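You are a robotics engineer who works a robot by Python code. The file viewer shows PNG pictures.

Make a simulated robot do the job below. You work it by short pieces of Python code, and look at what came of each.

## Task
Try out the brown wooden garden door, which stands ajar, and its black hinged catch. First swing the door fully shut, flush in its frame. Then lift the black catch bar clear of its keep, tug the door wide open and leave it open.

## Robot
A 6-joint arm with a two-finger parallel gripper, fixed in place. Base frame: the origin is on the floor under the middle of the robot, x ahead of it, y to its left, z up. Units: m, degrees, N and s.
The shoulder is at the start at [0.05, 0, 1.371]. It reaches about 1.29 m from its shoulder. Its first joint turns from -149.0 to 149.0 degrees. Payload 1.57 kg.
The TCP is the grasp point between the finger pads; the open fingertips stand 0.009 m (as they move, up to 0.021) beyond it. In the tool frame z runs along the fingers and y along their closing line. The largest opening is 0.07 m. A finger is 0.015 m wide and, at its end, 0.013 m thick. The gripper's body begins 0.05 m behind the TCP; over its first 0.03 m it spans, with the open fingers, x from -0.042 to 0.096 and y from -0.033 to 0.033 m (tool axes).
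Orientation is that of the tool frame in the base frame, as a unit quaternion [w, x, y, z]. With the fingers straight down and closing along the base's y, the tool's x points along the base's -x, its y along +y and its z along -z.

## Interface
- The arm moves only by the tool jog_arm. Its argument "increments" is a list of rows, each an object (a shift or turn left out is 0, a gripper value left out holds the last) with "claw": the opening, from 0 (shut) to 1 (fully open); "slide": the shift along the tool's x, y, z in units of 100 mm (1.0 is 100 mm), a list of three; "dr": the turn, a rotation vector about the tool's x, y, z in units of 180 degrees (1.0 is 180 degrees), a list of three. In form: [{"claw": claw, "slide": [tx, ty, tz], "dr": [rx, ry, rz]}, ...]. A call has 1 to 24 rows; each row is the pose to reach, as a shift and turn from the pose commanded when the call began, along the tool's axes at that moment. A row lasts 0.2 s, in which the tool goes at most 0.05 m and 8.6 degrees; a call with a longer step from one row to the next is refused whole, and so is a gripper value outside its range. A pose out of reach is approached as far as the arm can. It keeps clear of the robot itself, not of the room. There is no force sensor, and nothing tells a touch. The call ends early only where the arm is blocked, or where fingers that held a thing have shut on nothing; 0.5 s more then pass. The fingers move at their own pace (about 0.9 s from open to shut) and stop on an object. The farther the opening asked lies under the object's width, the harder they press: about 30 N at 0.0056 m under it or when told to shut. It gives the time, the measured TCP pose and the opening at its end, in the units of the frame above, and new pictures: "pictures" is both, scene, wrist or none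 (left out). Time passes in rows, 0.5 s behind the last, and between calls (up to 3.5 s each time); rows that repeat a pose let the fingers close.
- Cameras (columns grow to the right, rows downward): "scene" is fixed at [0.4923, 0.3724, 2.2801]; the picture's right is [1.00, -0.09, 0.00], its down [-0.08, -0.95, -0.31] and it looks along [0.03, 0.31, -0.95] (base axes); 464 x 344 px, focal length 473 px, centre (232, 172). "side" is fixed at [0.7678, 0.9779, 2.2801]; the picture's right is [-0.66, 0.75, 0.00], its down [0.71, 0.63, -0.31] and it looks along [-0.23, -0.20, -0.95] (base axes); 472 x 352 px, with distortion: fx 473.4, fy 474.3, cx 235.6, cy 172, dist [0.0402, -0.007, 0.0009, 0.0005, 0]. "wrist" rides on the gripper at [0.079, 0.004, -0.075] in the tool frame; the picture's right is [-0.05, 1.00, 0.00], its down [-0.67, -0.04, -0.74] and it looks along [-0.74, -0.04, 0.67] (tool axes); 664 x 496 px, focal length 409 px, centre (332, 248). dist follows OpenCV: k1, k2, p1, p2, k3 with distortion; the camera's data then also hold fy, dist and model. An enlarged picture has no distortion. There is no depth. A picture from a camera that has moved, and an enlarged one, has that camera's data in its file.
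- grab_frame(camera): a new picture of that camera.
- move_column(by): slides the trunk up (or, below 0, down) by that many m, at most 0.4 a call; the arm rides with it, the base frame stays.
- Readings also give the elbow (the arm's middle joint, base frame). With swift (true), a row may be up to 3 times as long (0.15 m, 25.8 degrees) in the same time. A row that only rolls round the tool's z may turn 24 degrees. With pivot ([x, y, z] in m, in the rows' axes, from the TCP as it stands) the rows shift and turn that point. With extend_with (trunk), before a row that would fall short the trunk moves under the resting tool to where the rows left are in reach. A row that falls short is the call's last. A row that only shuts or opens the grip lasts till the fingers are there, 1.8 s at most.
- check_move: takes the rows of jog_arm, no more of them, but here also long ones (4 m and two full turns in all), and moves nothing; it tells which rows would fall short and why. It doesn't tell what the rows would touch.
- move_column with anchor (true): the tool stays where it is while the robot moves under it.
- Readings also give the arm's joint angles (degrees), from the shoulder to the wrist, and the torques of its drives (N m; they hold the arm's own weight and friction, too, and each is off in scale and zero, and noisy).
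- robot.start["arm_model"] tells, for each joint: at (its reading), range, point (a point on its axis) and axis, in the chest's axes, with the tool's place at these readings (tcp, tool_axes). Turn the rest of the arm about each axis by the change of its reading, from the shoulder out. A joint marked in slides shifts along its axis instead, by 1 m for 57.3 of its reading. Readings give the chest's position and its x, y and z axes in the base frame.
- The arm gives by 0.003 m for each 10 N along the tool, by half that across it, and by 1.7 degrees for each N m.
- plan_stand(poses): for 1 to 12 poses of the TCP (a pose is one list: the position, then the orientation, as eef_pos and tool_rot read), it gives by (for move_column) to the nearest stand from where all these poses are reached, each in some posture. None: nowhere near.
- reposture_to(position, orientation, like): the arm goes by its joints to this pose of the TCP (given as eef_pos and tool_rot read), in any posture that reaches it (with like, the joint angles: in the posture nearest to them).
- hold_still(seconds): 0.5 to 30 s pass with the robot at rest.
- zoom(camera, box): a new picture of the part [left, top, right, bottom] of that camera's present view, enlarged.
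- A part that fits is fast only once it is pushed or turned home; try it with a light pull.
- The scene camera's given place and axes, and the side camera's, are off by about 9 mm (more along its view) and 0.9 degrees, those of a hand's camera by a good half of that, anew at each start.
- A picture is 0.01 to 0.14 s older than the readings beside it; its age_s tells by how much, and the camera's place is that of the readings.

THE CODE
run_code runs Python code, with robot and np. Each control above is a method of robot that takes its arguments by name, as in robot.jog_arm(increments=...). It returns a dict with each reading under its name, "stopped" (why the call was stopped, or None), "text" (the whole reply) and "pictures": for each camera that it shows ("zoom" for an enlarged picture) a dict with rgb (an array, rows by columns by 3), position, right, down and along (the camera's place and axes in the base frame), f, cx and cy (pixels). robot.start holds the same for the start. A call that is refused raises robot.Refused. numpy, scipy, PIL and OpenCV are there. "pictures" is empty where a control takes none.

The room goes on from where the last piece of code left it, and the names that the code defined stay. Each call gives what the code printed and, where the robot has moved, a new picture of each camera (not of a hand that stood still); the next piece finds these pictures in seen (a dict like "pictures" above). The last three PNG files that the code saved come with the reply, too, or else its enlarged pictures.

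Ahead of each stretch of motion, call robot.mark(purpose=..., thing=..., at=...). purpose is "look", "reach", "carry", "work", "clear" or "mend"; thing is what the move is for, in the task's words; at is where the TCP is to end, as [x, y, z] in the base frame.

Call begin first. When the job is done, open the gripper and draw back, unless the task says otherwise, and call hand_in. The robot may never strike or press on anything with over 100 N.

Request:
begin()

```text
The code runs in /workdir/runs/start0.
time: 0.0
eef_pos: [0.4158, 0.5319, 1.1849]
tool_rot: [0.0, 0.0, 1.0, 0.0]
width: 0.0697
joint angles: [-55.5, 0.0, 5.1, 4.4, 0.0, -90.0, 55.5]
joint torques: [-0.01, -0.02, 0.01, -0.04, 0.03, -0.03, 0.0]
elbow: [0.3584, 0.4482, 1.3701]
trunk travel left (down, up): [-0.866, 0.104]
chest position: [-0.0008, 0.0001, 1.3713]
chest axes: [[1.0, 0.0, 0.0], [0.0, 1.0, -0.0001], [0.0, 0.0001, 1.0]]
at 0 s; pictures: scene, wrist, side
```

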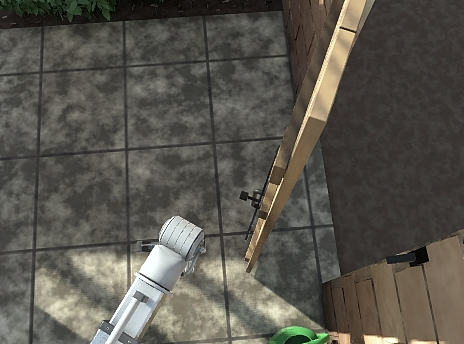

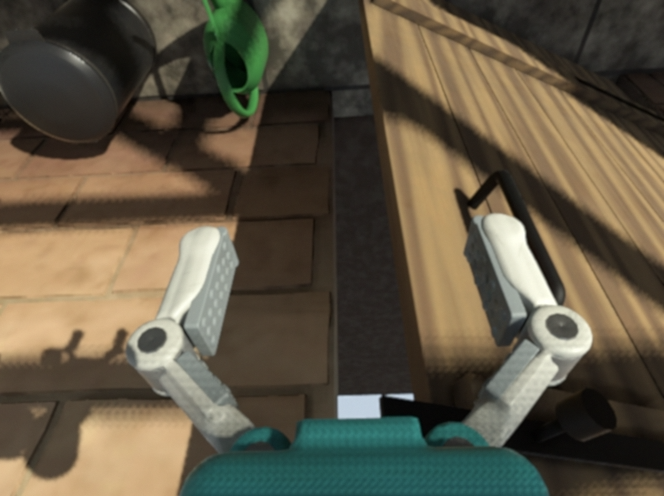

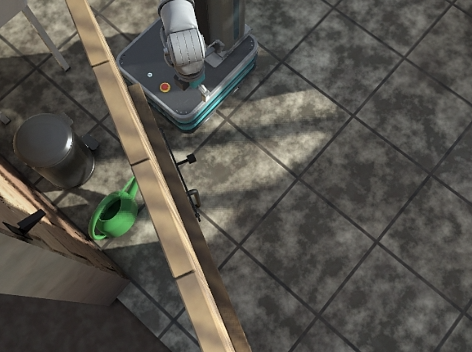

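```python
print(robot.start.keys())
print(robot.start['arm_model'])
for k,v in robot.start['pictures'].items():
    print(k,{a:b for a,b in v.items() if a!='rgb'})
z1=robot.zoom(camera='scene',box=[215,150,315,250])
z2=robot.zoom(camera='side',box=[140,130,240,230])
z3=robot.zoom(camera='scene',box=[364,220,464,300])
print(z1['text'])
print({a:b for a,b in z1['pictures']['zoom'].items() if a!='rgb'}, z1['pictures']['zoom']['rgb'].shape)
```

```text
dict_keys(['stopped', 'text', 'time', 'eef_pos', 'tool_rot', 'width', 'joint angles', 'joint torques', 'elbow', 'trunk travel left (down, up)', 'chest position', 'chest axes', 'pictures', 'arm_model'])
{'at': [-55.48, 0.0, 5.11, 4.37, 0.0, -90.0, 55.47], 'range': [[-147.0, 147.0], [0.0, 0.0], [0.0, 18.0], [0.0, 18.0], [-164.0, 164.0], [-115.0, 115.0], [-172.0, 172.0]], 'point': [[0.05, -0.0001, -0.1098], [0.05, -0.0001, 0.0002], [0.3045, 0.37, 0.0002], [0.3591, 0.4492, 0.0002], [0.3591, 0.4492, 0.0002], [0.4157, 0.5316, 0.0002], [0.4157, 0.5316, -0.0648]], 'axis': [[0.0, 0.0001, -1.0], [0.0, 0.0, 0.0], [0.5667, 0.8239, 0.0001], [0.5667, 0.8239, 0.0001], [0.5667, 0.8239, 0.0001], [0.8239, -0.5667, 0.0], [0.0001, 0.0, -1.0]], 'slides': [False, False, True, True, False, False, False], 'tcp': [0.4157, 0.5316, -0.1859], 'tool_axes': [[-1.0, 0.0, -0.0001], [0.0, 1.0, 0.0], [0.0001, 0.0, -1.0]]}
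scene {'position': array([0.4923, 0.3724, 2.2801]), 'right': array([ 0.9962, -0.0868,  0.    ]), 'down': array([-0.0826, -0.9479, -0.3078]), 'along': array([ 0.0267,  0.3066, -0.9515]), 'f': 472.6, 'cx': 232.0, 'cy': 172.0, 'age_s': 0.062}
wrist {'position': array([0.3367, 0.5363, 1.259 ]), 'right': array([ 5.340e-02,  9.986e-01, -2.000e-04]), 'down': array([ 0.667 , -0.0355,  0.7441]), 'along': array([ 0.7431, -0.0398, -0.668 ]), 'f': 409.2, 'cx': 332.0, 'cy': 248.0, 'age_s': 0.025}
side {'position': array([0.7678, 0.9779, 2.2801]), 'right': array([-0.6609,  0.7505,  0.    ]), 'down': array([ 0.7144,  0.6292, -0.3062]), 'along': array([-0.2298, -0.2023, -0.952 ]), 'f': 473.4, 'cx': 235.6, 'cy': 172.0, 'fy': 474.3, 'dist': array([ 0.0402, -0.007 ,  0.0009,  0.0005,  0.    ]), 'model': 'radial', 'age_s': 0.09}
3.44 times; it has an f, cx and cy of its own
{'position': array([0.4923, 0.3724, 2.2801]), 'right': array([ 0.9962, -0.0868,  0.    ]), 'down': array([-0.0826, -0.9479, -0.3078]), 'along': array([ 0.0267,  0.3066, -0.9515]), 'f': 1625.6, 'cx': 118.5, 'cy': 75.7, 'age_s': 0.062} (344, 464, 3)
at 0 s; pictures: 002_zoom.png, 003_zoom.png, 004_zoom.png
```

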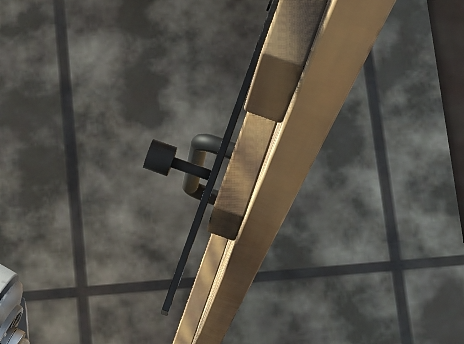

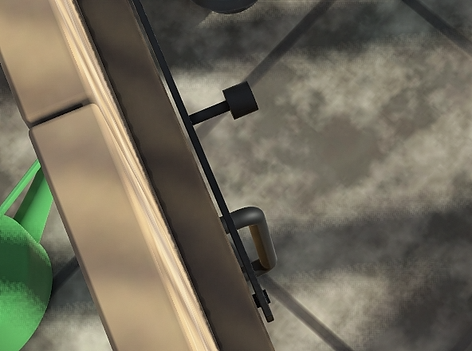

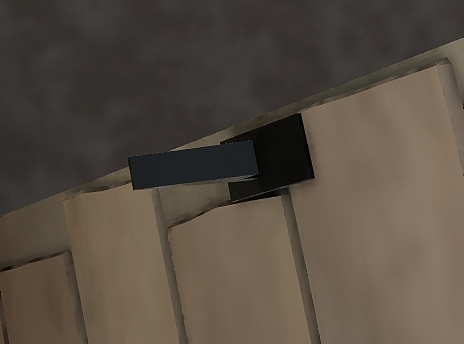

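```python
from PIL import Image
import cv2
def save(p,name,s=2):
    Image.fromarray(p['rgb']).resize((p['rgb'].shape[1]*s,p['rgb'].shape[0]*s),Image.LANCZOS).save(name)
def mosaic(cam,W,H,n,name):
    tiles=[]
    for j in range(n):
        row=[]
        for i in range(n):
            z=robot.zoom(camera=cam,box=[W*i//n,H*j//n,W*(i+1)//n,H*(j+1)//n])['pictures']['zoom']
            row.append(z['rgb'])
        tiles.append(np.hstack(row))
        if j==0 and False: pass
    im=np.vstack(tiles)
    z=robot.zoom(camera=cam,box=[0,0,W//n,H//n])['pictures']['zoom']
    d=dict(z); d['rgb']=im
    Image.fromarray(im).save(name)
    print(cam,{a:b for a,b in d.items() if a!='rgb'},im.shape)
    return d
S0=mosaic('scene',464,344,4,'S0.png')
D0=mosaic('side',472,352,4,'D0.png')
W0=mosaic('wrist',664,496,2,'W0.png')
```

```text
scene {'position': array([0.4923, 0.3724, 2.2801]), 'right': array([ 0.9962, -0.0868,  0.    ]), 'down': array([-0.0826, -0.9479, -0.3078]), 'along': array([ 0.0267,  0.3066, -0.9515]), 'f': 1890.3, 'cx': 928.0, 'cy': 688.0, 'age_s': 0.062} (1376, 1856, 3)
side {'position': array([0.7678, 0.9779, 2.2801]), 'right': array([-0.6609,  0.7505,  0.    ]), 'down': array([ 0.7144,  0.6292, -0.3062]), 'along': array([-0.2298, -0.2023, -0.952 ]), 'f': 1898.4, 'cx': 938.3, 'cy': 684.2, 'age_s': 0.09} (1404, 1888, 3)
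wrist {'position': array([0.3367, 0.5363, 1.259 ]), 'right': array([ 5.340e-02,  9.986e-01, -2.000e-04]), 'down': array([ 0.667 , -0.0355,  0.7441]), 'along': array([ 0.7431, -0.0398, -0.668 ]), 'f': 818.4, 'cx': 664.0, 'cy': 496.0, 'age_s': 0.025} (992, 1328, 3)
at 0 s; pictures: S0.png, D0.png, W0.png
```

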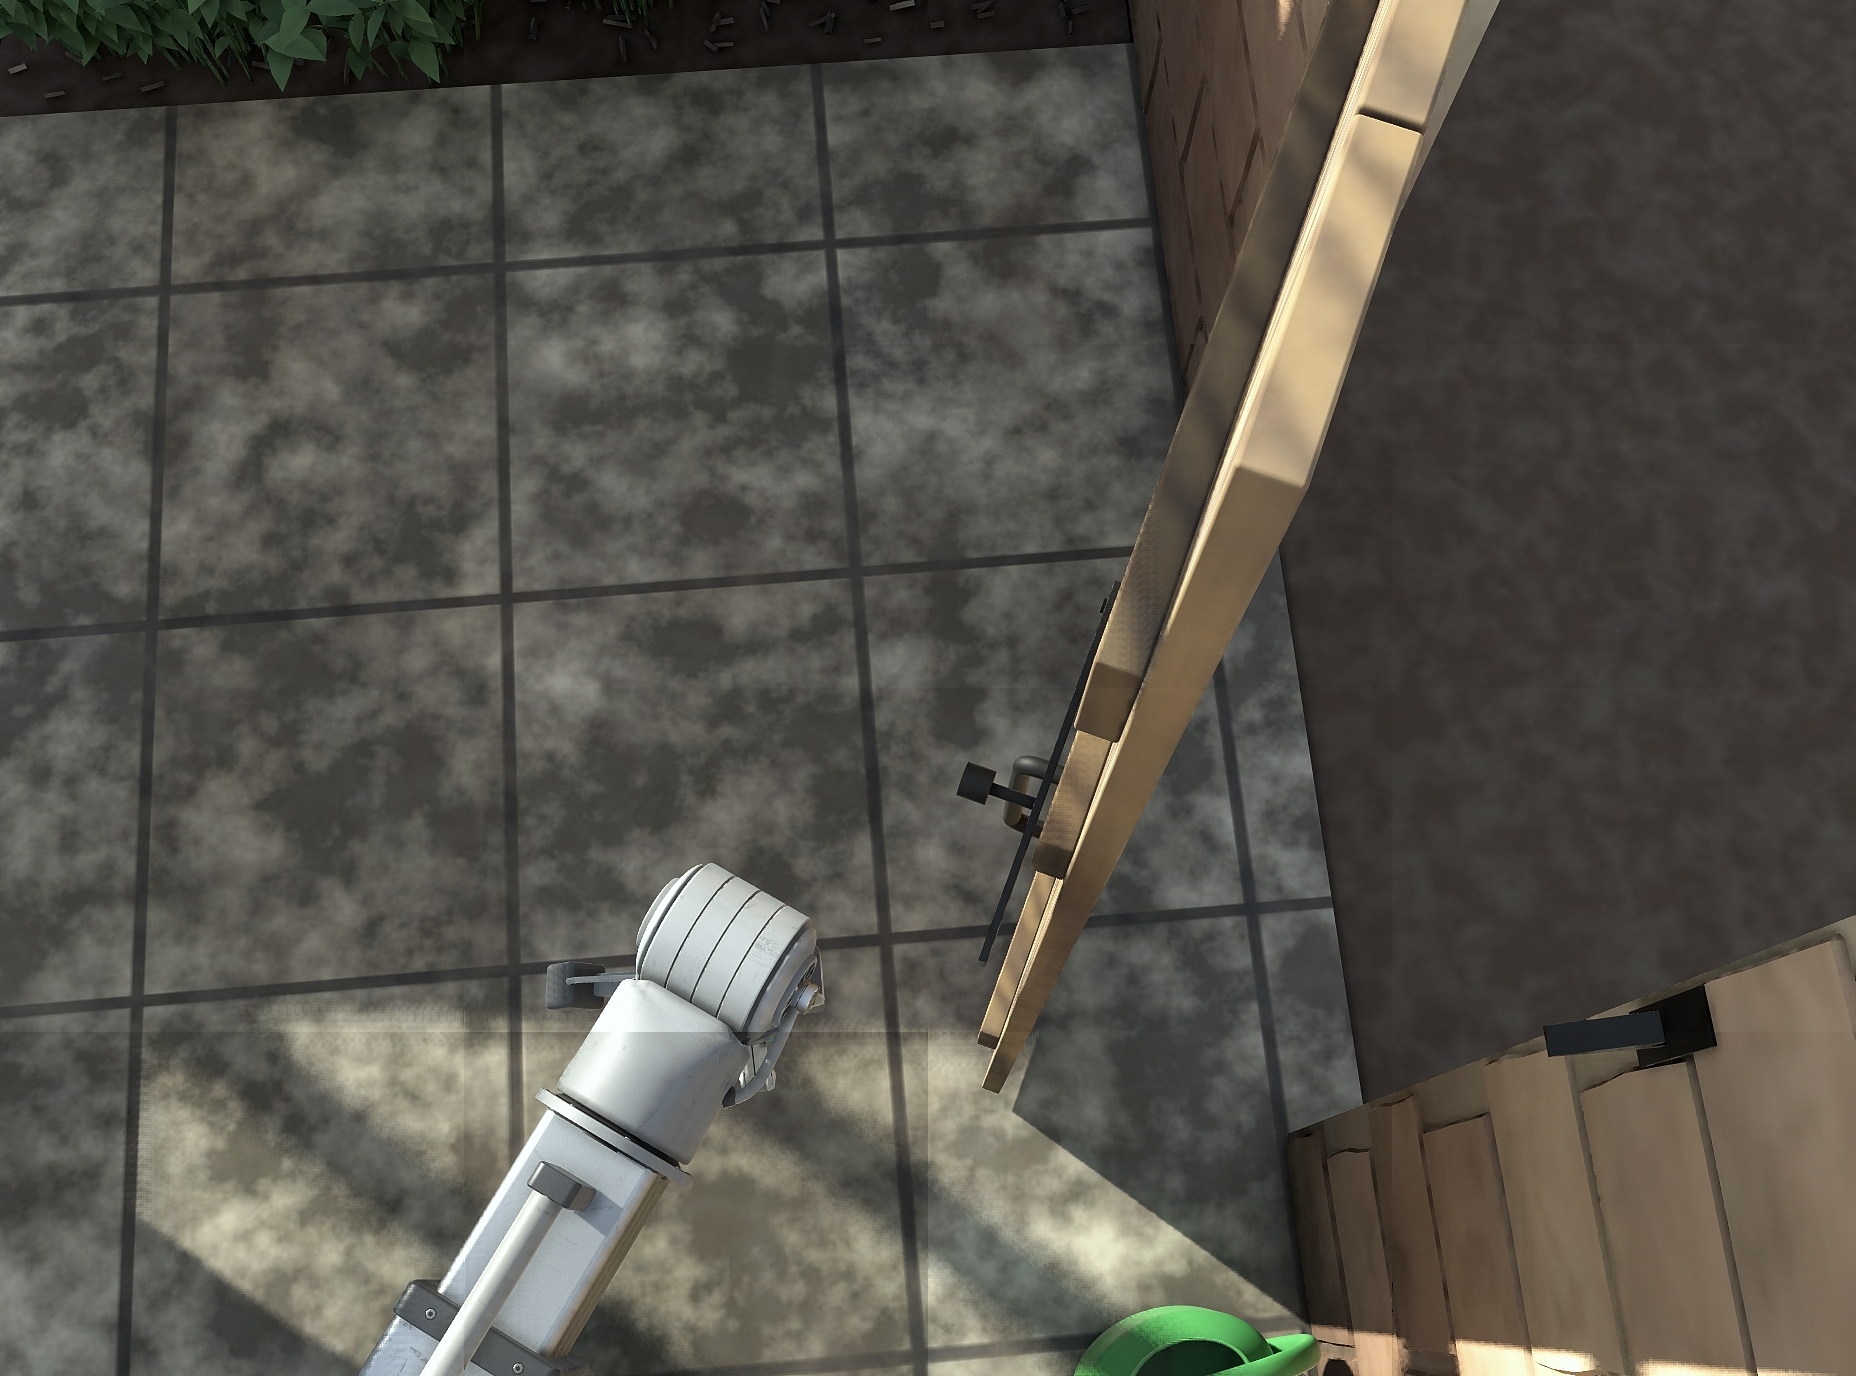

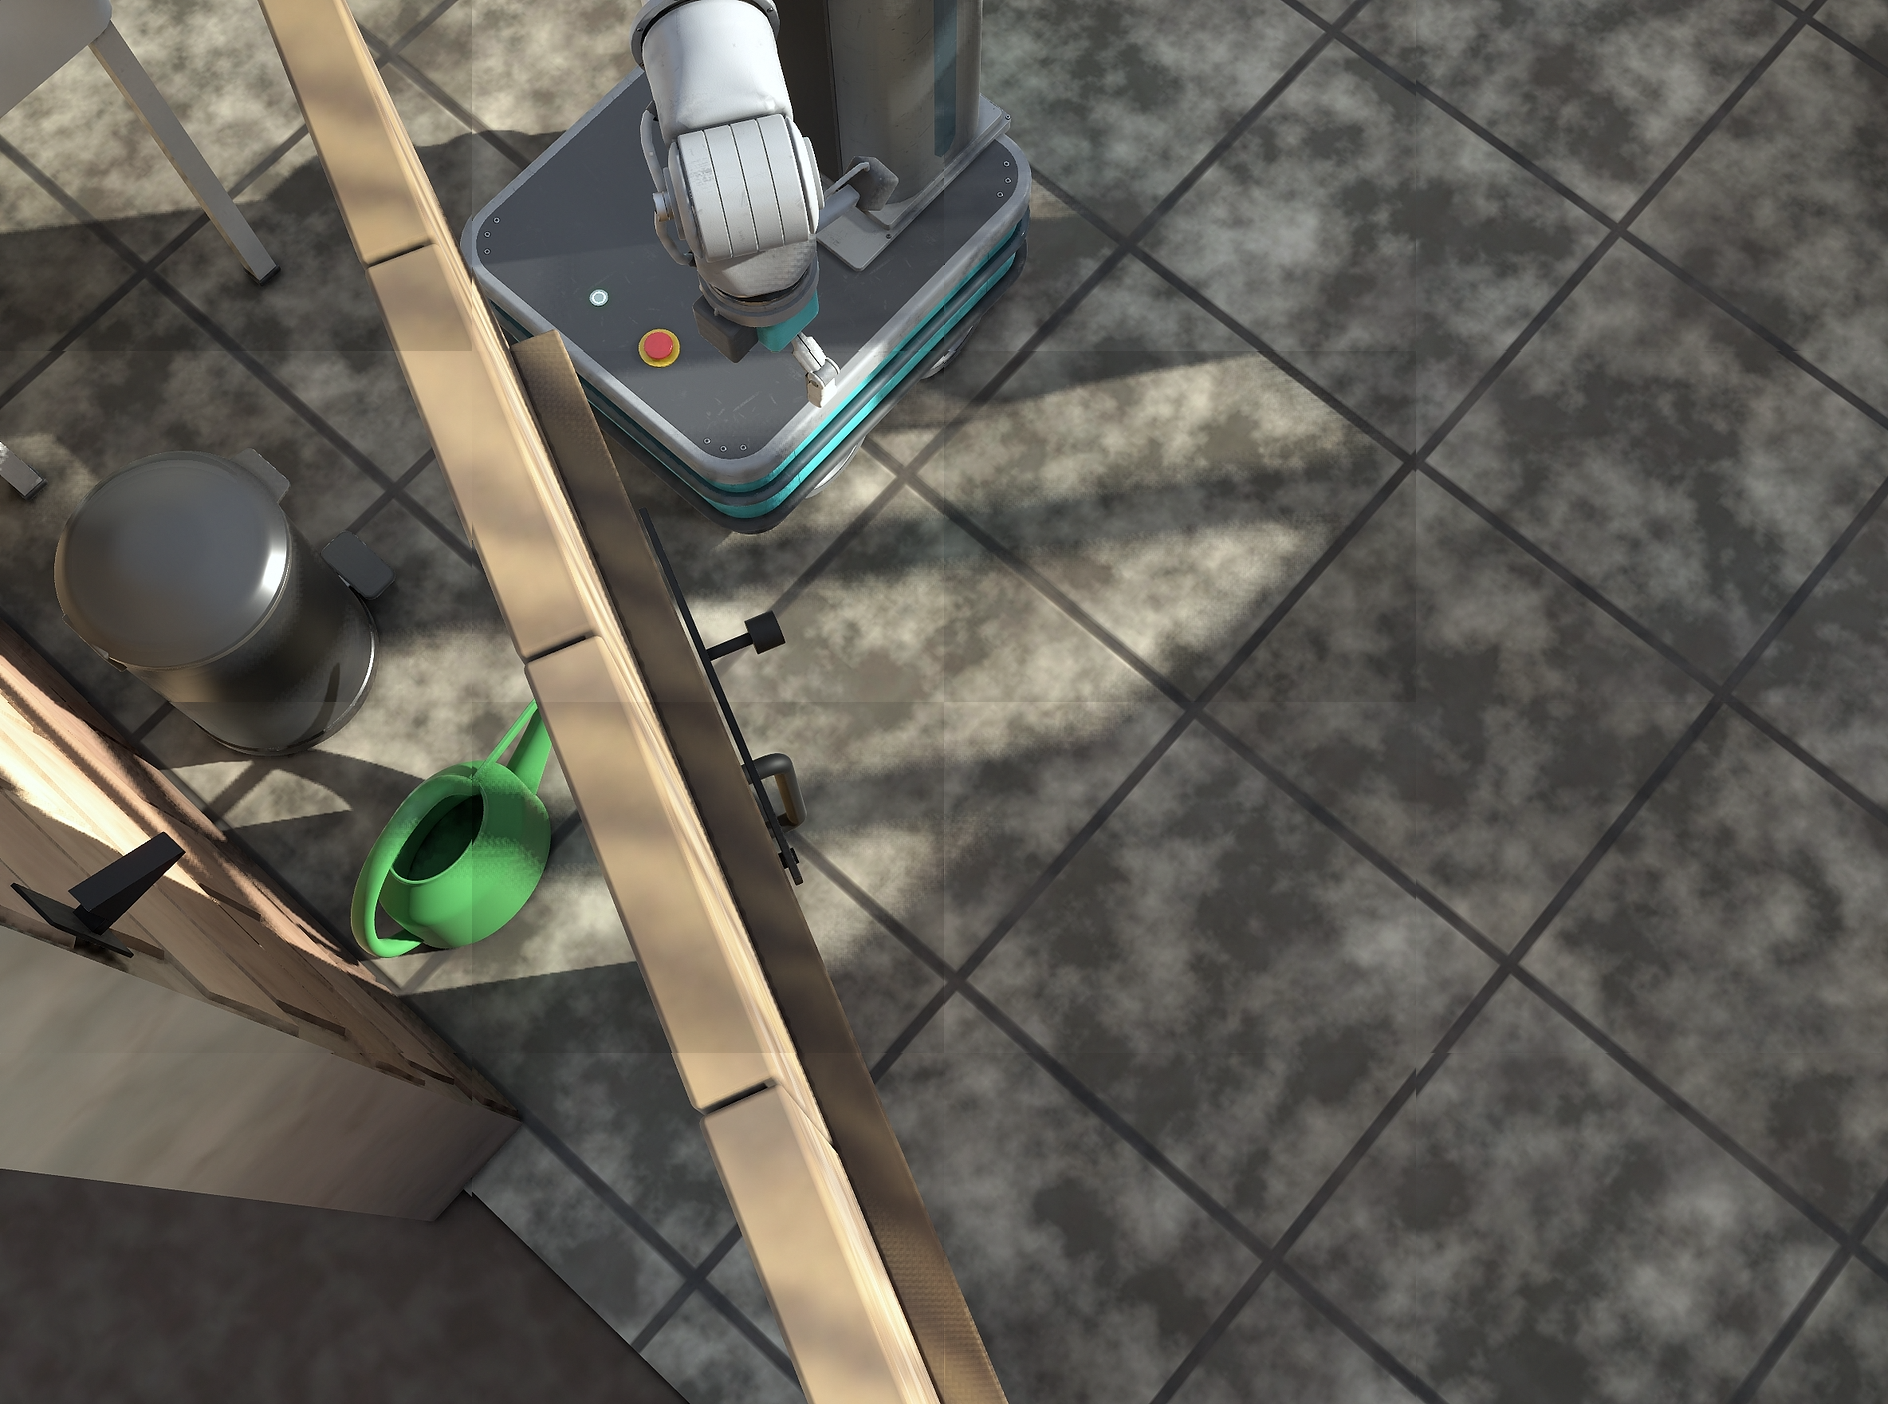

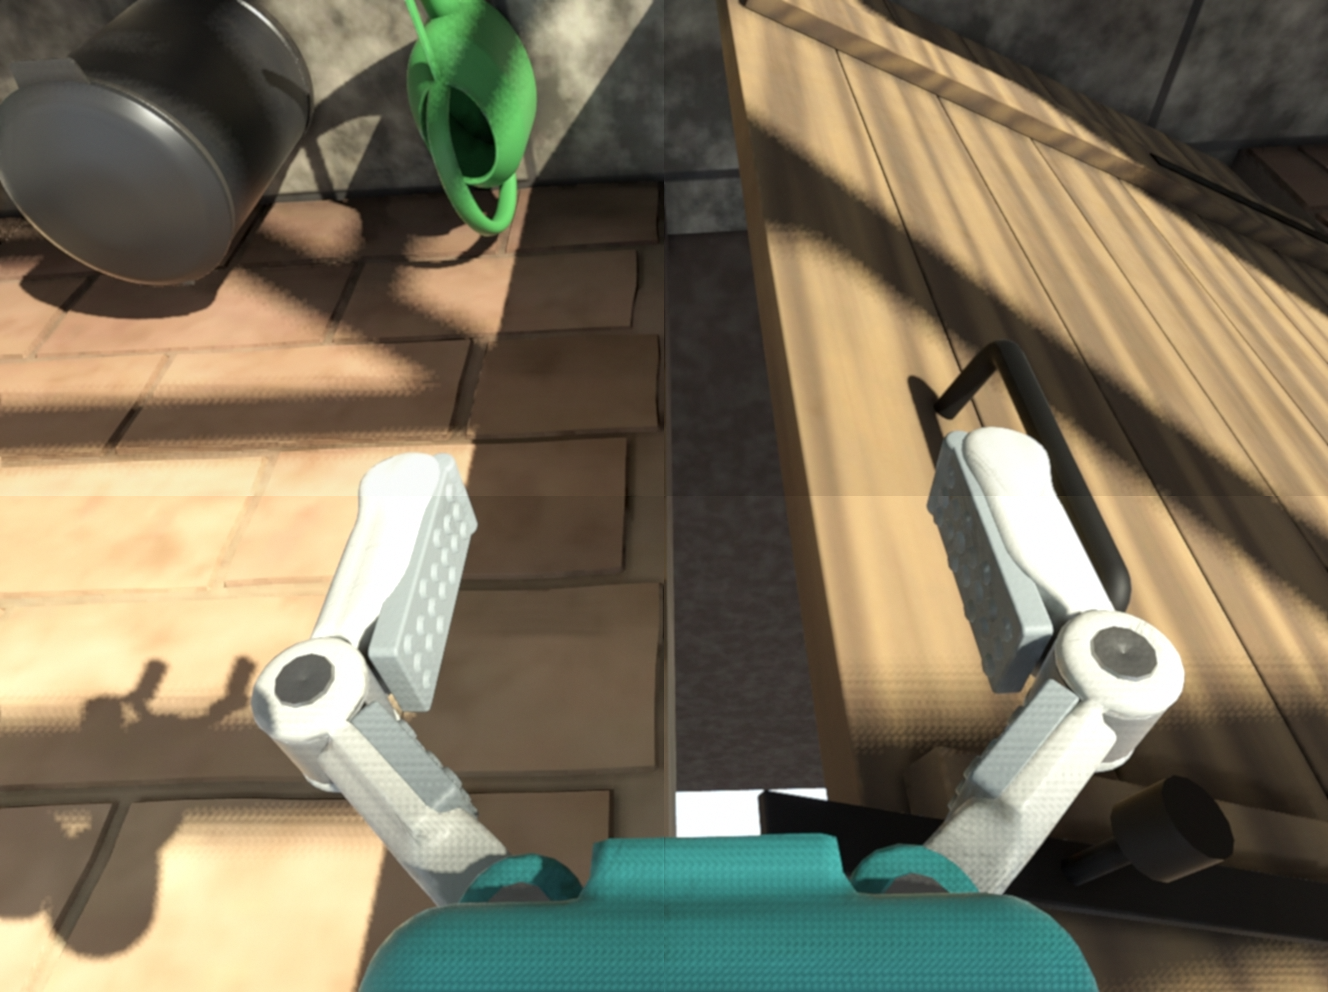

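```python
np.set_printoptions(precision=4,suppress=True)
def ray(p,u,v):
    d=p['along']+p['right']*(u-p['cx'])/p['f']+p['down']*(v-p['cy'])/p.get('fy',p['f'])
    return np.array(p['position']),d/np.linalg.norm(d)
def tri(*obs):
    A=np.zeros((3,3));b=np.zeros(3);R=[ray(*o) for o in obs]
    for o,d in R:
        M=np.eye(3)-np.outer(d,d);A+=M;b+=M@o
    X=np.linalg.solve(A,b)
    return X,[float(np.round(np.linalg.norm(np.cross(X-o,d)),4)) for o,d in R]
def onz(p,u,v,z):
    o,d=ray(p,u,v);return o+d*(z-o[2])/d[2]
def proj(p,X):
    d=np.array(X)-p['position'];z=d@p['along']
    return np.array([p['cx']+p['f']*(d@p['right'])/z,p['cy']+p.get('fy',p['f'])*(d@p['down'])/z])
print('knob',tri((S0,976,783),(D0,765,632),(W0,1172,830)),tri((S0,976,783),(D0,765,632)),tri((S0,976,783),(W0,1172,830)),tri((D0,765,632),(W0,1172,830)))
print('stem base',tri((S0,1034,802),(D0,709,655),(W0,1075,868)))
print('pivot',tri((S0,1105,605),(D0,795,857)))
print('bar tip',tri((S0,984,962),(D0,645,512),(W0,765,793)))
print('handle low base',tri((S0,1038,832),(D0,780,827),(W0,943,408)))
print('wall corner',tri((S0,1288,1133),(D0,522,1118),(W0,663,182)),onz(S0,1288,1133,0),onz(D0,522,1118,0),onz(W0,663,182,0))
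print('keep tip',tri((S0,1545,1026),(D0,185,852)),tri((S0,1548,1056),(D0,164,832)))
print('keep top',tri((S0,1660,1011),(D0,88,908)),tri((S0,1664,1044),(D0,69,890)))
print('wall floor',onz(S0,1131,43,0),onz(S0,1186,390,0),onz(S0,1308,1320,0),onz(D0,390,985,0),onz(D0,130,745,0))
print('door bottom',onz(S0,983,1087,0.03),onz(S0,998,1092,0.03))
for uv in [(167,291),(499,267),(830,243),(152,626),(506,598),(856,572),(137,1000),(514,968),(885,937),(1251,908)]:print('S',onz(S0,*uv,0))
for uv in [(903,474),(1192,709),(955,982),(695,1281),(1272,1261),(1510,964),(1415,460),(1722,695),(1129,247)]:print('D',onz(D0,*uv,0))
```

```text
knob (array([0.5478, 0.6523, 1.1897]), [0.0095, 0.0072, 0.0046]) (array([0.5495, 0.6538, 1.2128]), [0.0048, 0.0048]) (array([0.5488, 0.6573, 1.1857]), [0.006, 0.006]) (array([0.5473, 0.6466, 1.1868]), [0.0029, 0.0029])
stem base (array([0.5806, 0.638 , 1.1887]), [0.0093, 0.0087, 0.0046])
pivot (array([0.6378, 0.7591, 1.2082]), [0.0047, 0.0047])
bar tip (array([0.5394, 0.547 , 1.1848]), [0.0087, 0.0129, 0.0075])
handle low base (array([0.6049, 0.6745, 0.9595]), [0.0105, 0.0086, 0.0182])
wall corner (array([0.9223, 0.5074, 0.1111]), [0.0143, 0.0121, 0.0042]) [0.9309 0.5214 0.    ] [0.9427 0.4801 0.    ] [0.9799 0.5001 0.    ]
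keep tip (array([0.8662, 0.4872, 1.1896]), [0.0089, 0.0089]) (array([0.8653, 0.4698, 1.1905]), [0.0098, 0.0098])
keep top (array([0.9203, 0.4862, 1.2238]), [0.009, 0.009]) (array([0.921 , 0.4683, 1.2193]), [0.0094, 0.0094])
wall floor [0.9283 2.0444 0.    ] [0.9359 1.494  0.    ] [0.9234 0.3124 0.    ] [0.9371 0.2501 0.    ] [ 0.9444 -0.2114  0.    ]
door bottom [0.577  0.6026 0.03  ] [0.5939 0.5954 0.03  ]
S [-0.4256  1.7623  0.    ]
S [0.0249 1.7602 0.    ]
S [0.478  1.7582 0.    ]
S [-0.427   1.2766  0.    ]
S [0.0256 1.2756 0.    ]
S [0.4772 1.2723 0.    ]
S [-0.4263  0.7966  0.    ]
S [0.0265 0.7959 0.    ]
S [0.4766 0.7946 0.    ]
S [0.9249 0.7914 0.    ]
D [0.0312 0.2678 0.    ]
D [0.0313 0.7542 0.    ]
D [0.4861 0.7567 0.    ]
D [0.9407 0.7589 0.    ]
D [0.4865 1.2415 0.    ]
D [0.028  1.2442 0.    ]
D [-0.4275  0.7584  0.    ]
D [-0.4241  1.2435  0.    ]
D [-0.4239  0.2748  0.    ]
at 0 s; pictures: none, as the robot has not moved
```

```python
from scipy.spatial.transform import Rotation as Rot
for dz in [0.3,0.6,1.0,2.0,-0.3,-0.6,-1.0]:
    r=robot.check_move(increments=[{'slide':[0,0,dz]}])
    print(dz,r['text'])
print({k:v for k,v in r.items() if k!='text'})
ZS=robot.zoom(camera='scene',box=[225,135,305,250])['pictures']['zoom']
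ZK1=robot.zoom(camera='scene',box=[375,235,440,285])['pictures']['zoom']
ZK2=robot.zoom(camera='side',box=[0,195,70,250])['pictures']['zoom']
def gam(p,name,s=2,g=0.55):
    im=(255*(p['rgb']/255.)**g).astype(np.uint8)
    Image.fromarray(im).resize((im.shape[1]*s,im.shape[0]*s),Image.LANCZOS).save(name)
gam(ZK1,'k1.png');gam(ZK2,'k2.png')
ZG=robot.zoom(camera='side',box=[140,20,250,110])['pictures']['zoom'];gam(ZG,'g.png',2,0.8)
```

```text
0.3 would fall short: row 1 (row 1: the arm can't take that pose from this posture; short by 0.029 m and 0.0 degrees; no clear posture reaches the last pose from here; with extend_with the robot looks for a place from which the rows are in reach)
0.6 would fall short: row 1 (row 1: the arm can't take that pose from this posture; short by 0.059 m and 0.0 degrees; no clear posture reaches the last pose from here; with extend_with the robot looks for a place from which the rows are in reach)
1.0 would fall short: row 1 (row 1: the arm can't take that pose from this posture; short by 0.099 m and 0.0 degrees; the last pose is in reach with the trunk moved by -0.1 m; with extend_with the robot looks for a place from which the rows are in reach)
2.0 would fall short: row 1 (row 1: the arm can't take that pose from this posture; short by 0.199 m and 0.0 degrees; the last pose is in reach with the trunk moved by -0.2 m; with extend_with the robot looks for a place from which the rows are in reach)
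-0.3 would fall short: row 1 (row 1: the arm can't take that pose from this posture; short by 0.031 m and 0.0 degrees; no clear posture reaches the last pose from here; with extend_with the robot looks for a place from which the rows are in reach)
-0.6 would fall short: row 1 (row 1: the arm can't take that pose from this posture; short by 0.061 m and 0.0 degrees; no clear posture reaches the last pose from here; with extend_with the robot looks for a place from which the rows are in reach)
-1.0 would fall short: row 1 (row 1: the arm can't take that pose from this posture; short by 0.101 m and 0.0 degrees; the last pose is in reach with the trunk moved by 0.1 m; with extend_with the robot looks for a place from which the rows are in reach)
{'stopped': None, 'would fall short': "row 1 (row 1: the arm can't take that pose from this posture; short by 0.101 m and 0.0 degrees; the last pose is in reach with the trunk moved by 0.1 m; with extend_with the robot looks for a place from which the rows are in reach)", 'pictures': {}}
at 0 s; pictures: scene, wrist, side, k1.png, k2.png, g.png
```

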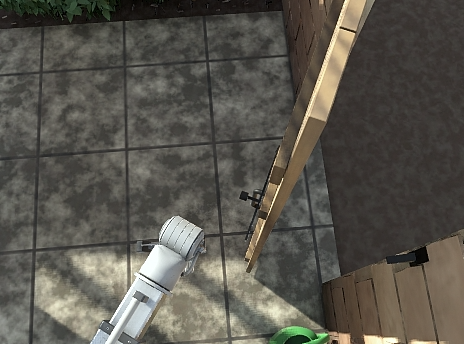

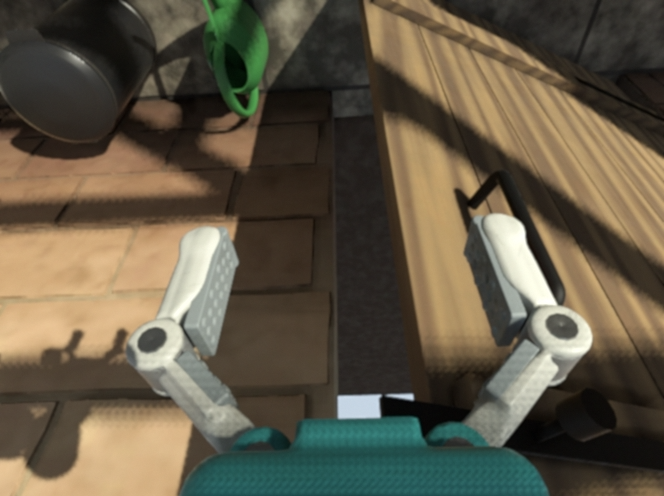

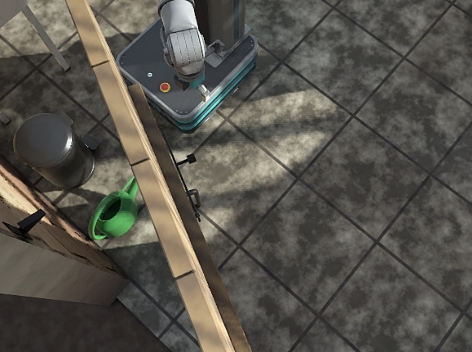

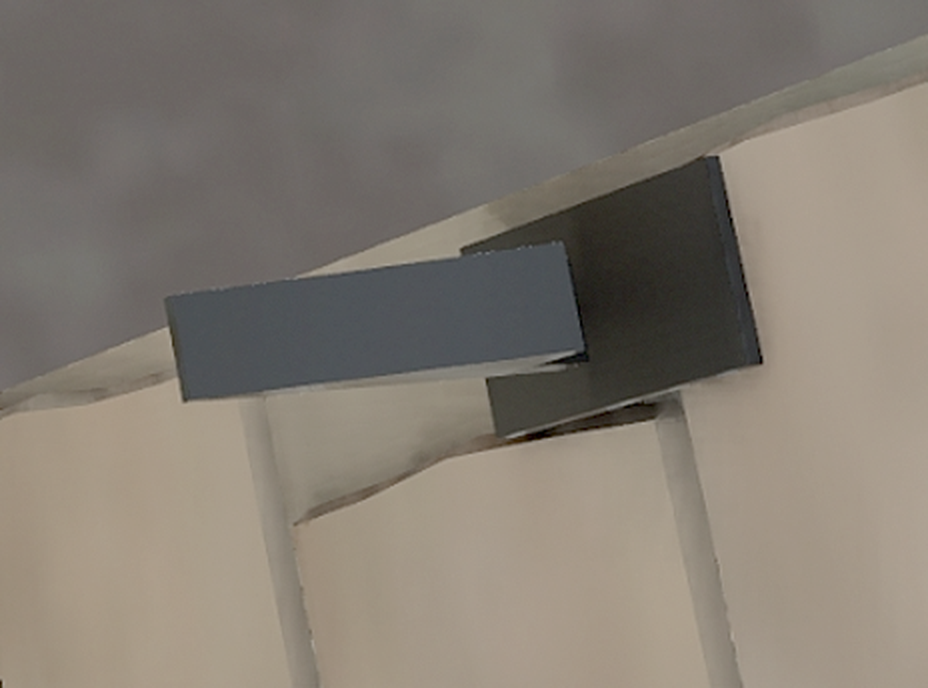

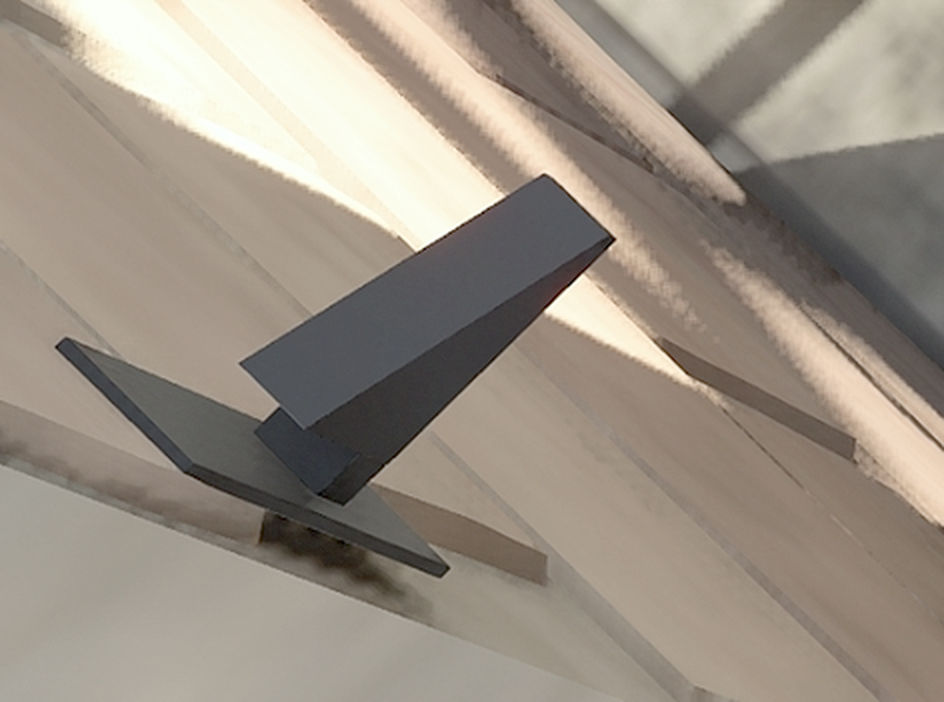

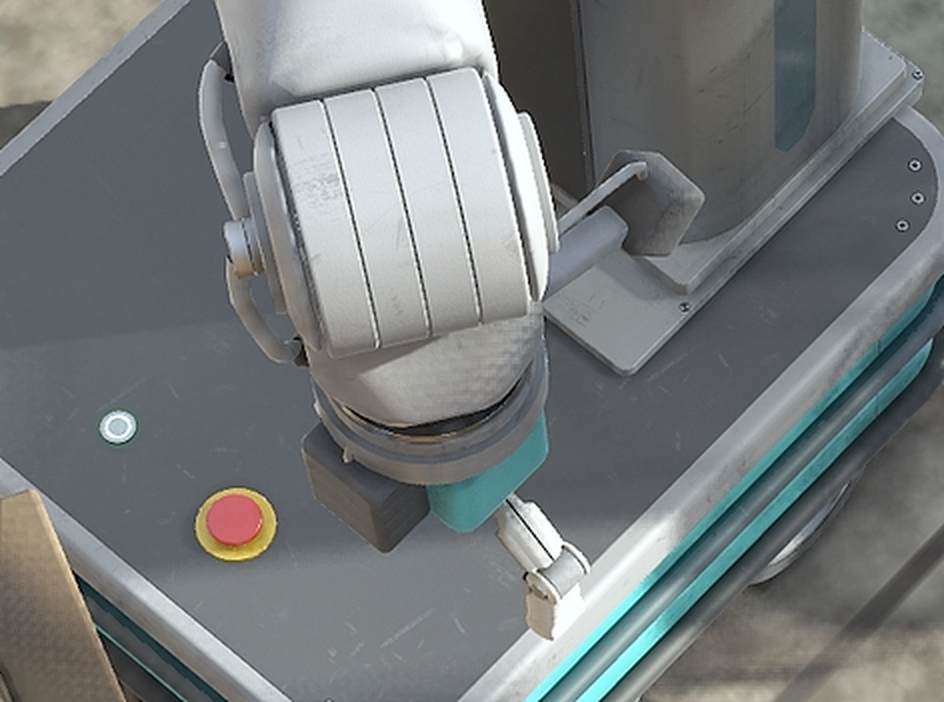

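```python
def mosaic2(cam,W,H,n,name=None):
    p0=robot.grab_frame(camera=cam)['pictures'][cam]
    F=p0['f']*n;CX=p0['cx']*n;CY=p0['cy']*n
    out=np.zeros((H*n,W*n,3),np.uint8)
    for j in range(n):
        for i in range(n):
            z=robot.zoom(camera=cam,box=[W*i//n,H*j//n,W*(i+1)//n,H*(j+1)//n])['pictures']['zoom']
            s=F/z['f']
            M=np.array([[s,0,CX-0.5-s*(z['cx']-0.5)],[0,s,CY-0.5-s*(z['cy']-0.5)]])
            w=cv2.warpAffine(z['rgb'],M,(W*n,H*n),borderMode=cv2.BORDER_REPLICATE)
            m=cv2.warpAffine(np.full(z['rgb'].shape[:2],255,np.uint8),M,(W*n,H*n))>0
            out[m]=w[m]
    d={k:p0[k] for k in['position','right','down','along']};d.update(f=F,cx=CX,cy=CY,rgb=out)
    if name:Image.fromarray(out).save(name)
    return d
D0=mosaic2('side',472,352,4,'D0.png')
ZA=robot.zoom(camera='scene',box=[225,140,305,245])['pictures']['zoom']
ZB=robot.zoom(camera='side',box=[140,122,230,227])['pictures']['zoom']
gam(ZA,'a.png',3,0.7);gam(ZB,'b.png',3,0.7)
```

```text
at 0 s; pictures: D0.png, a.png, b.png
```

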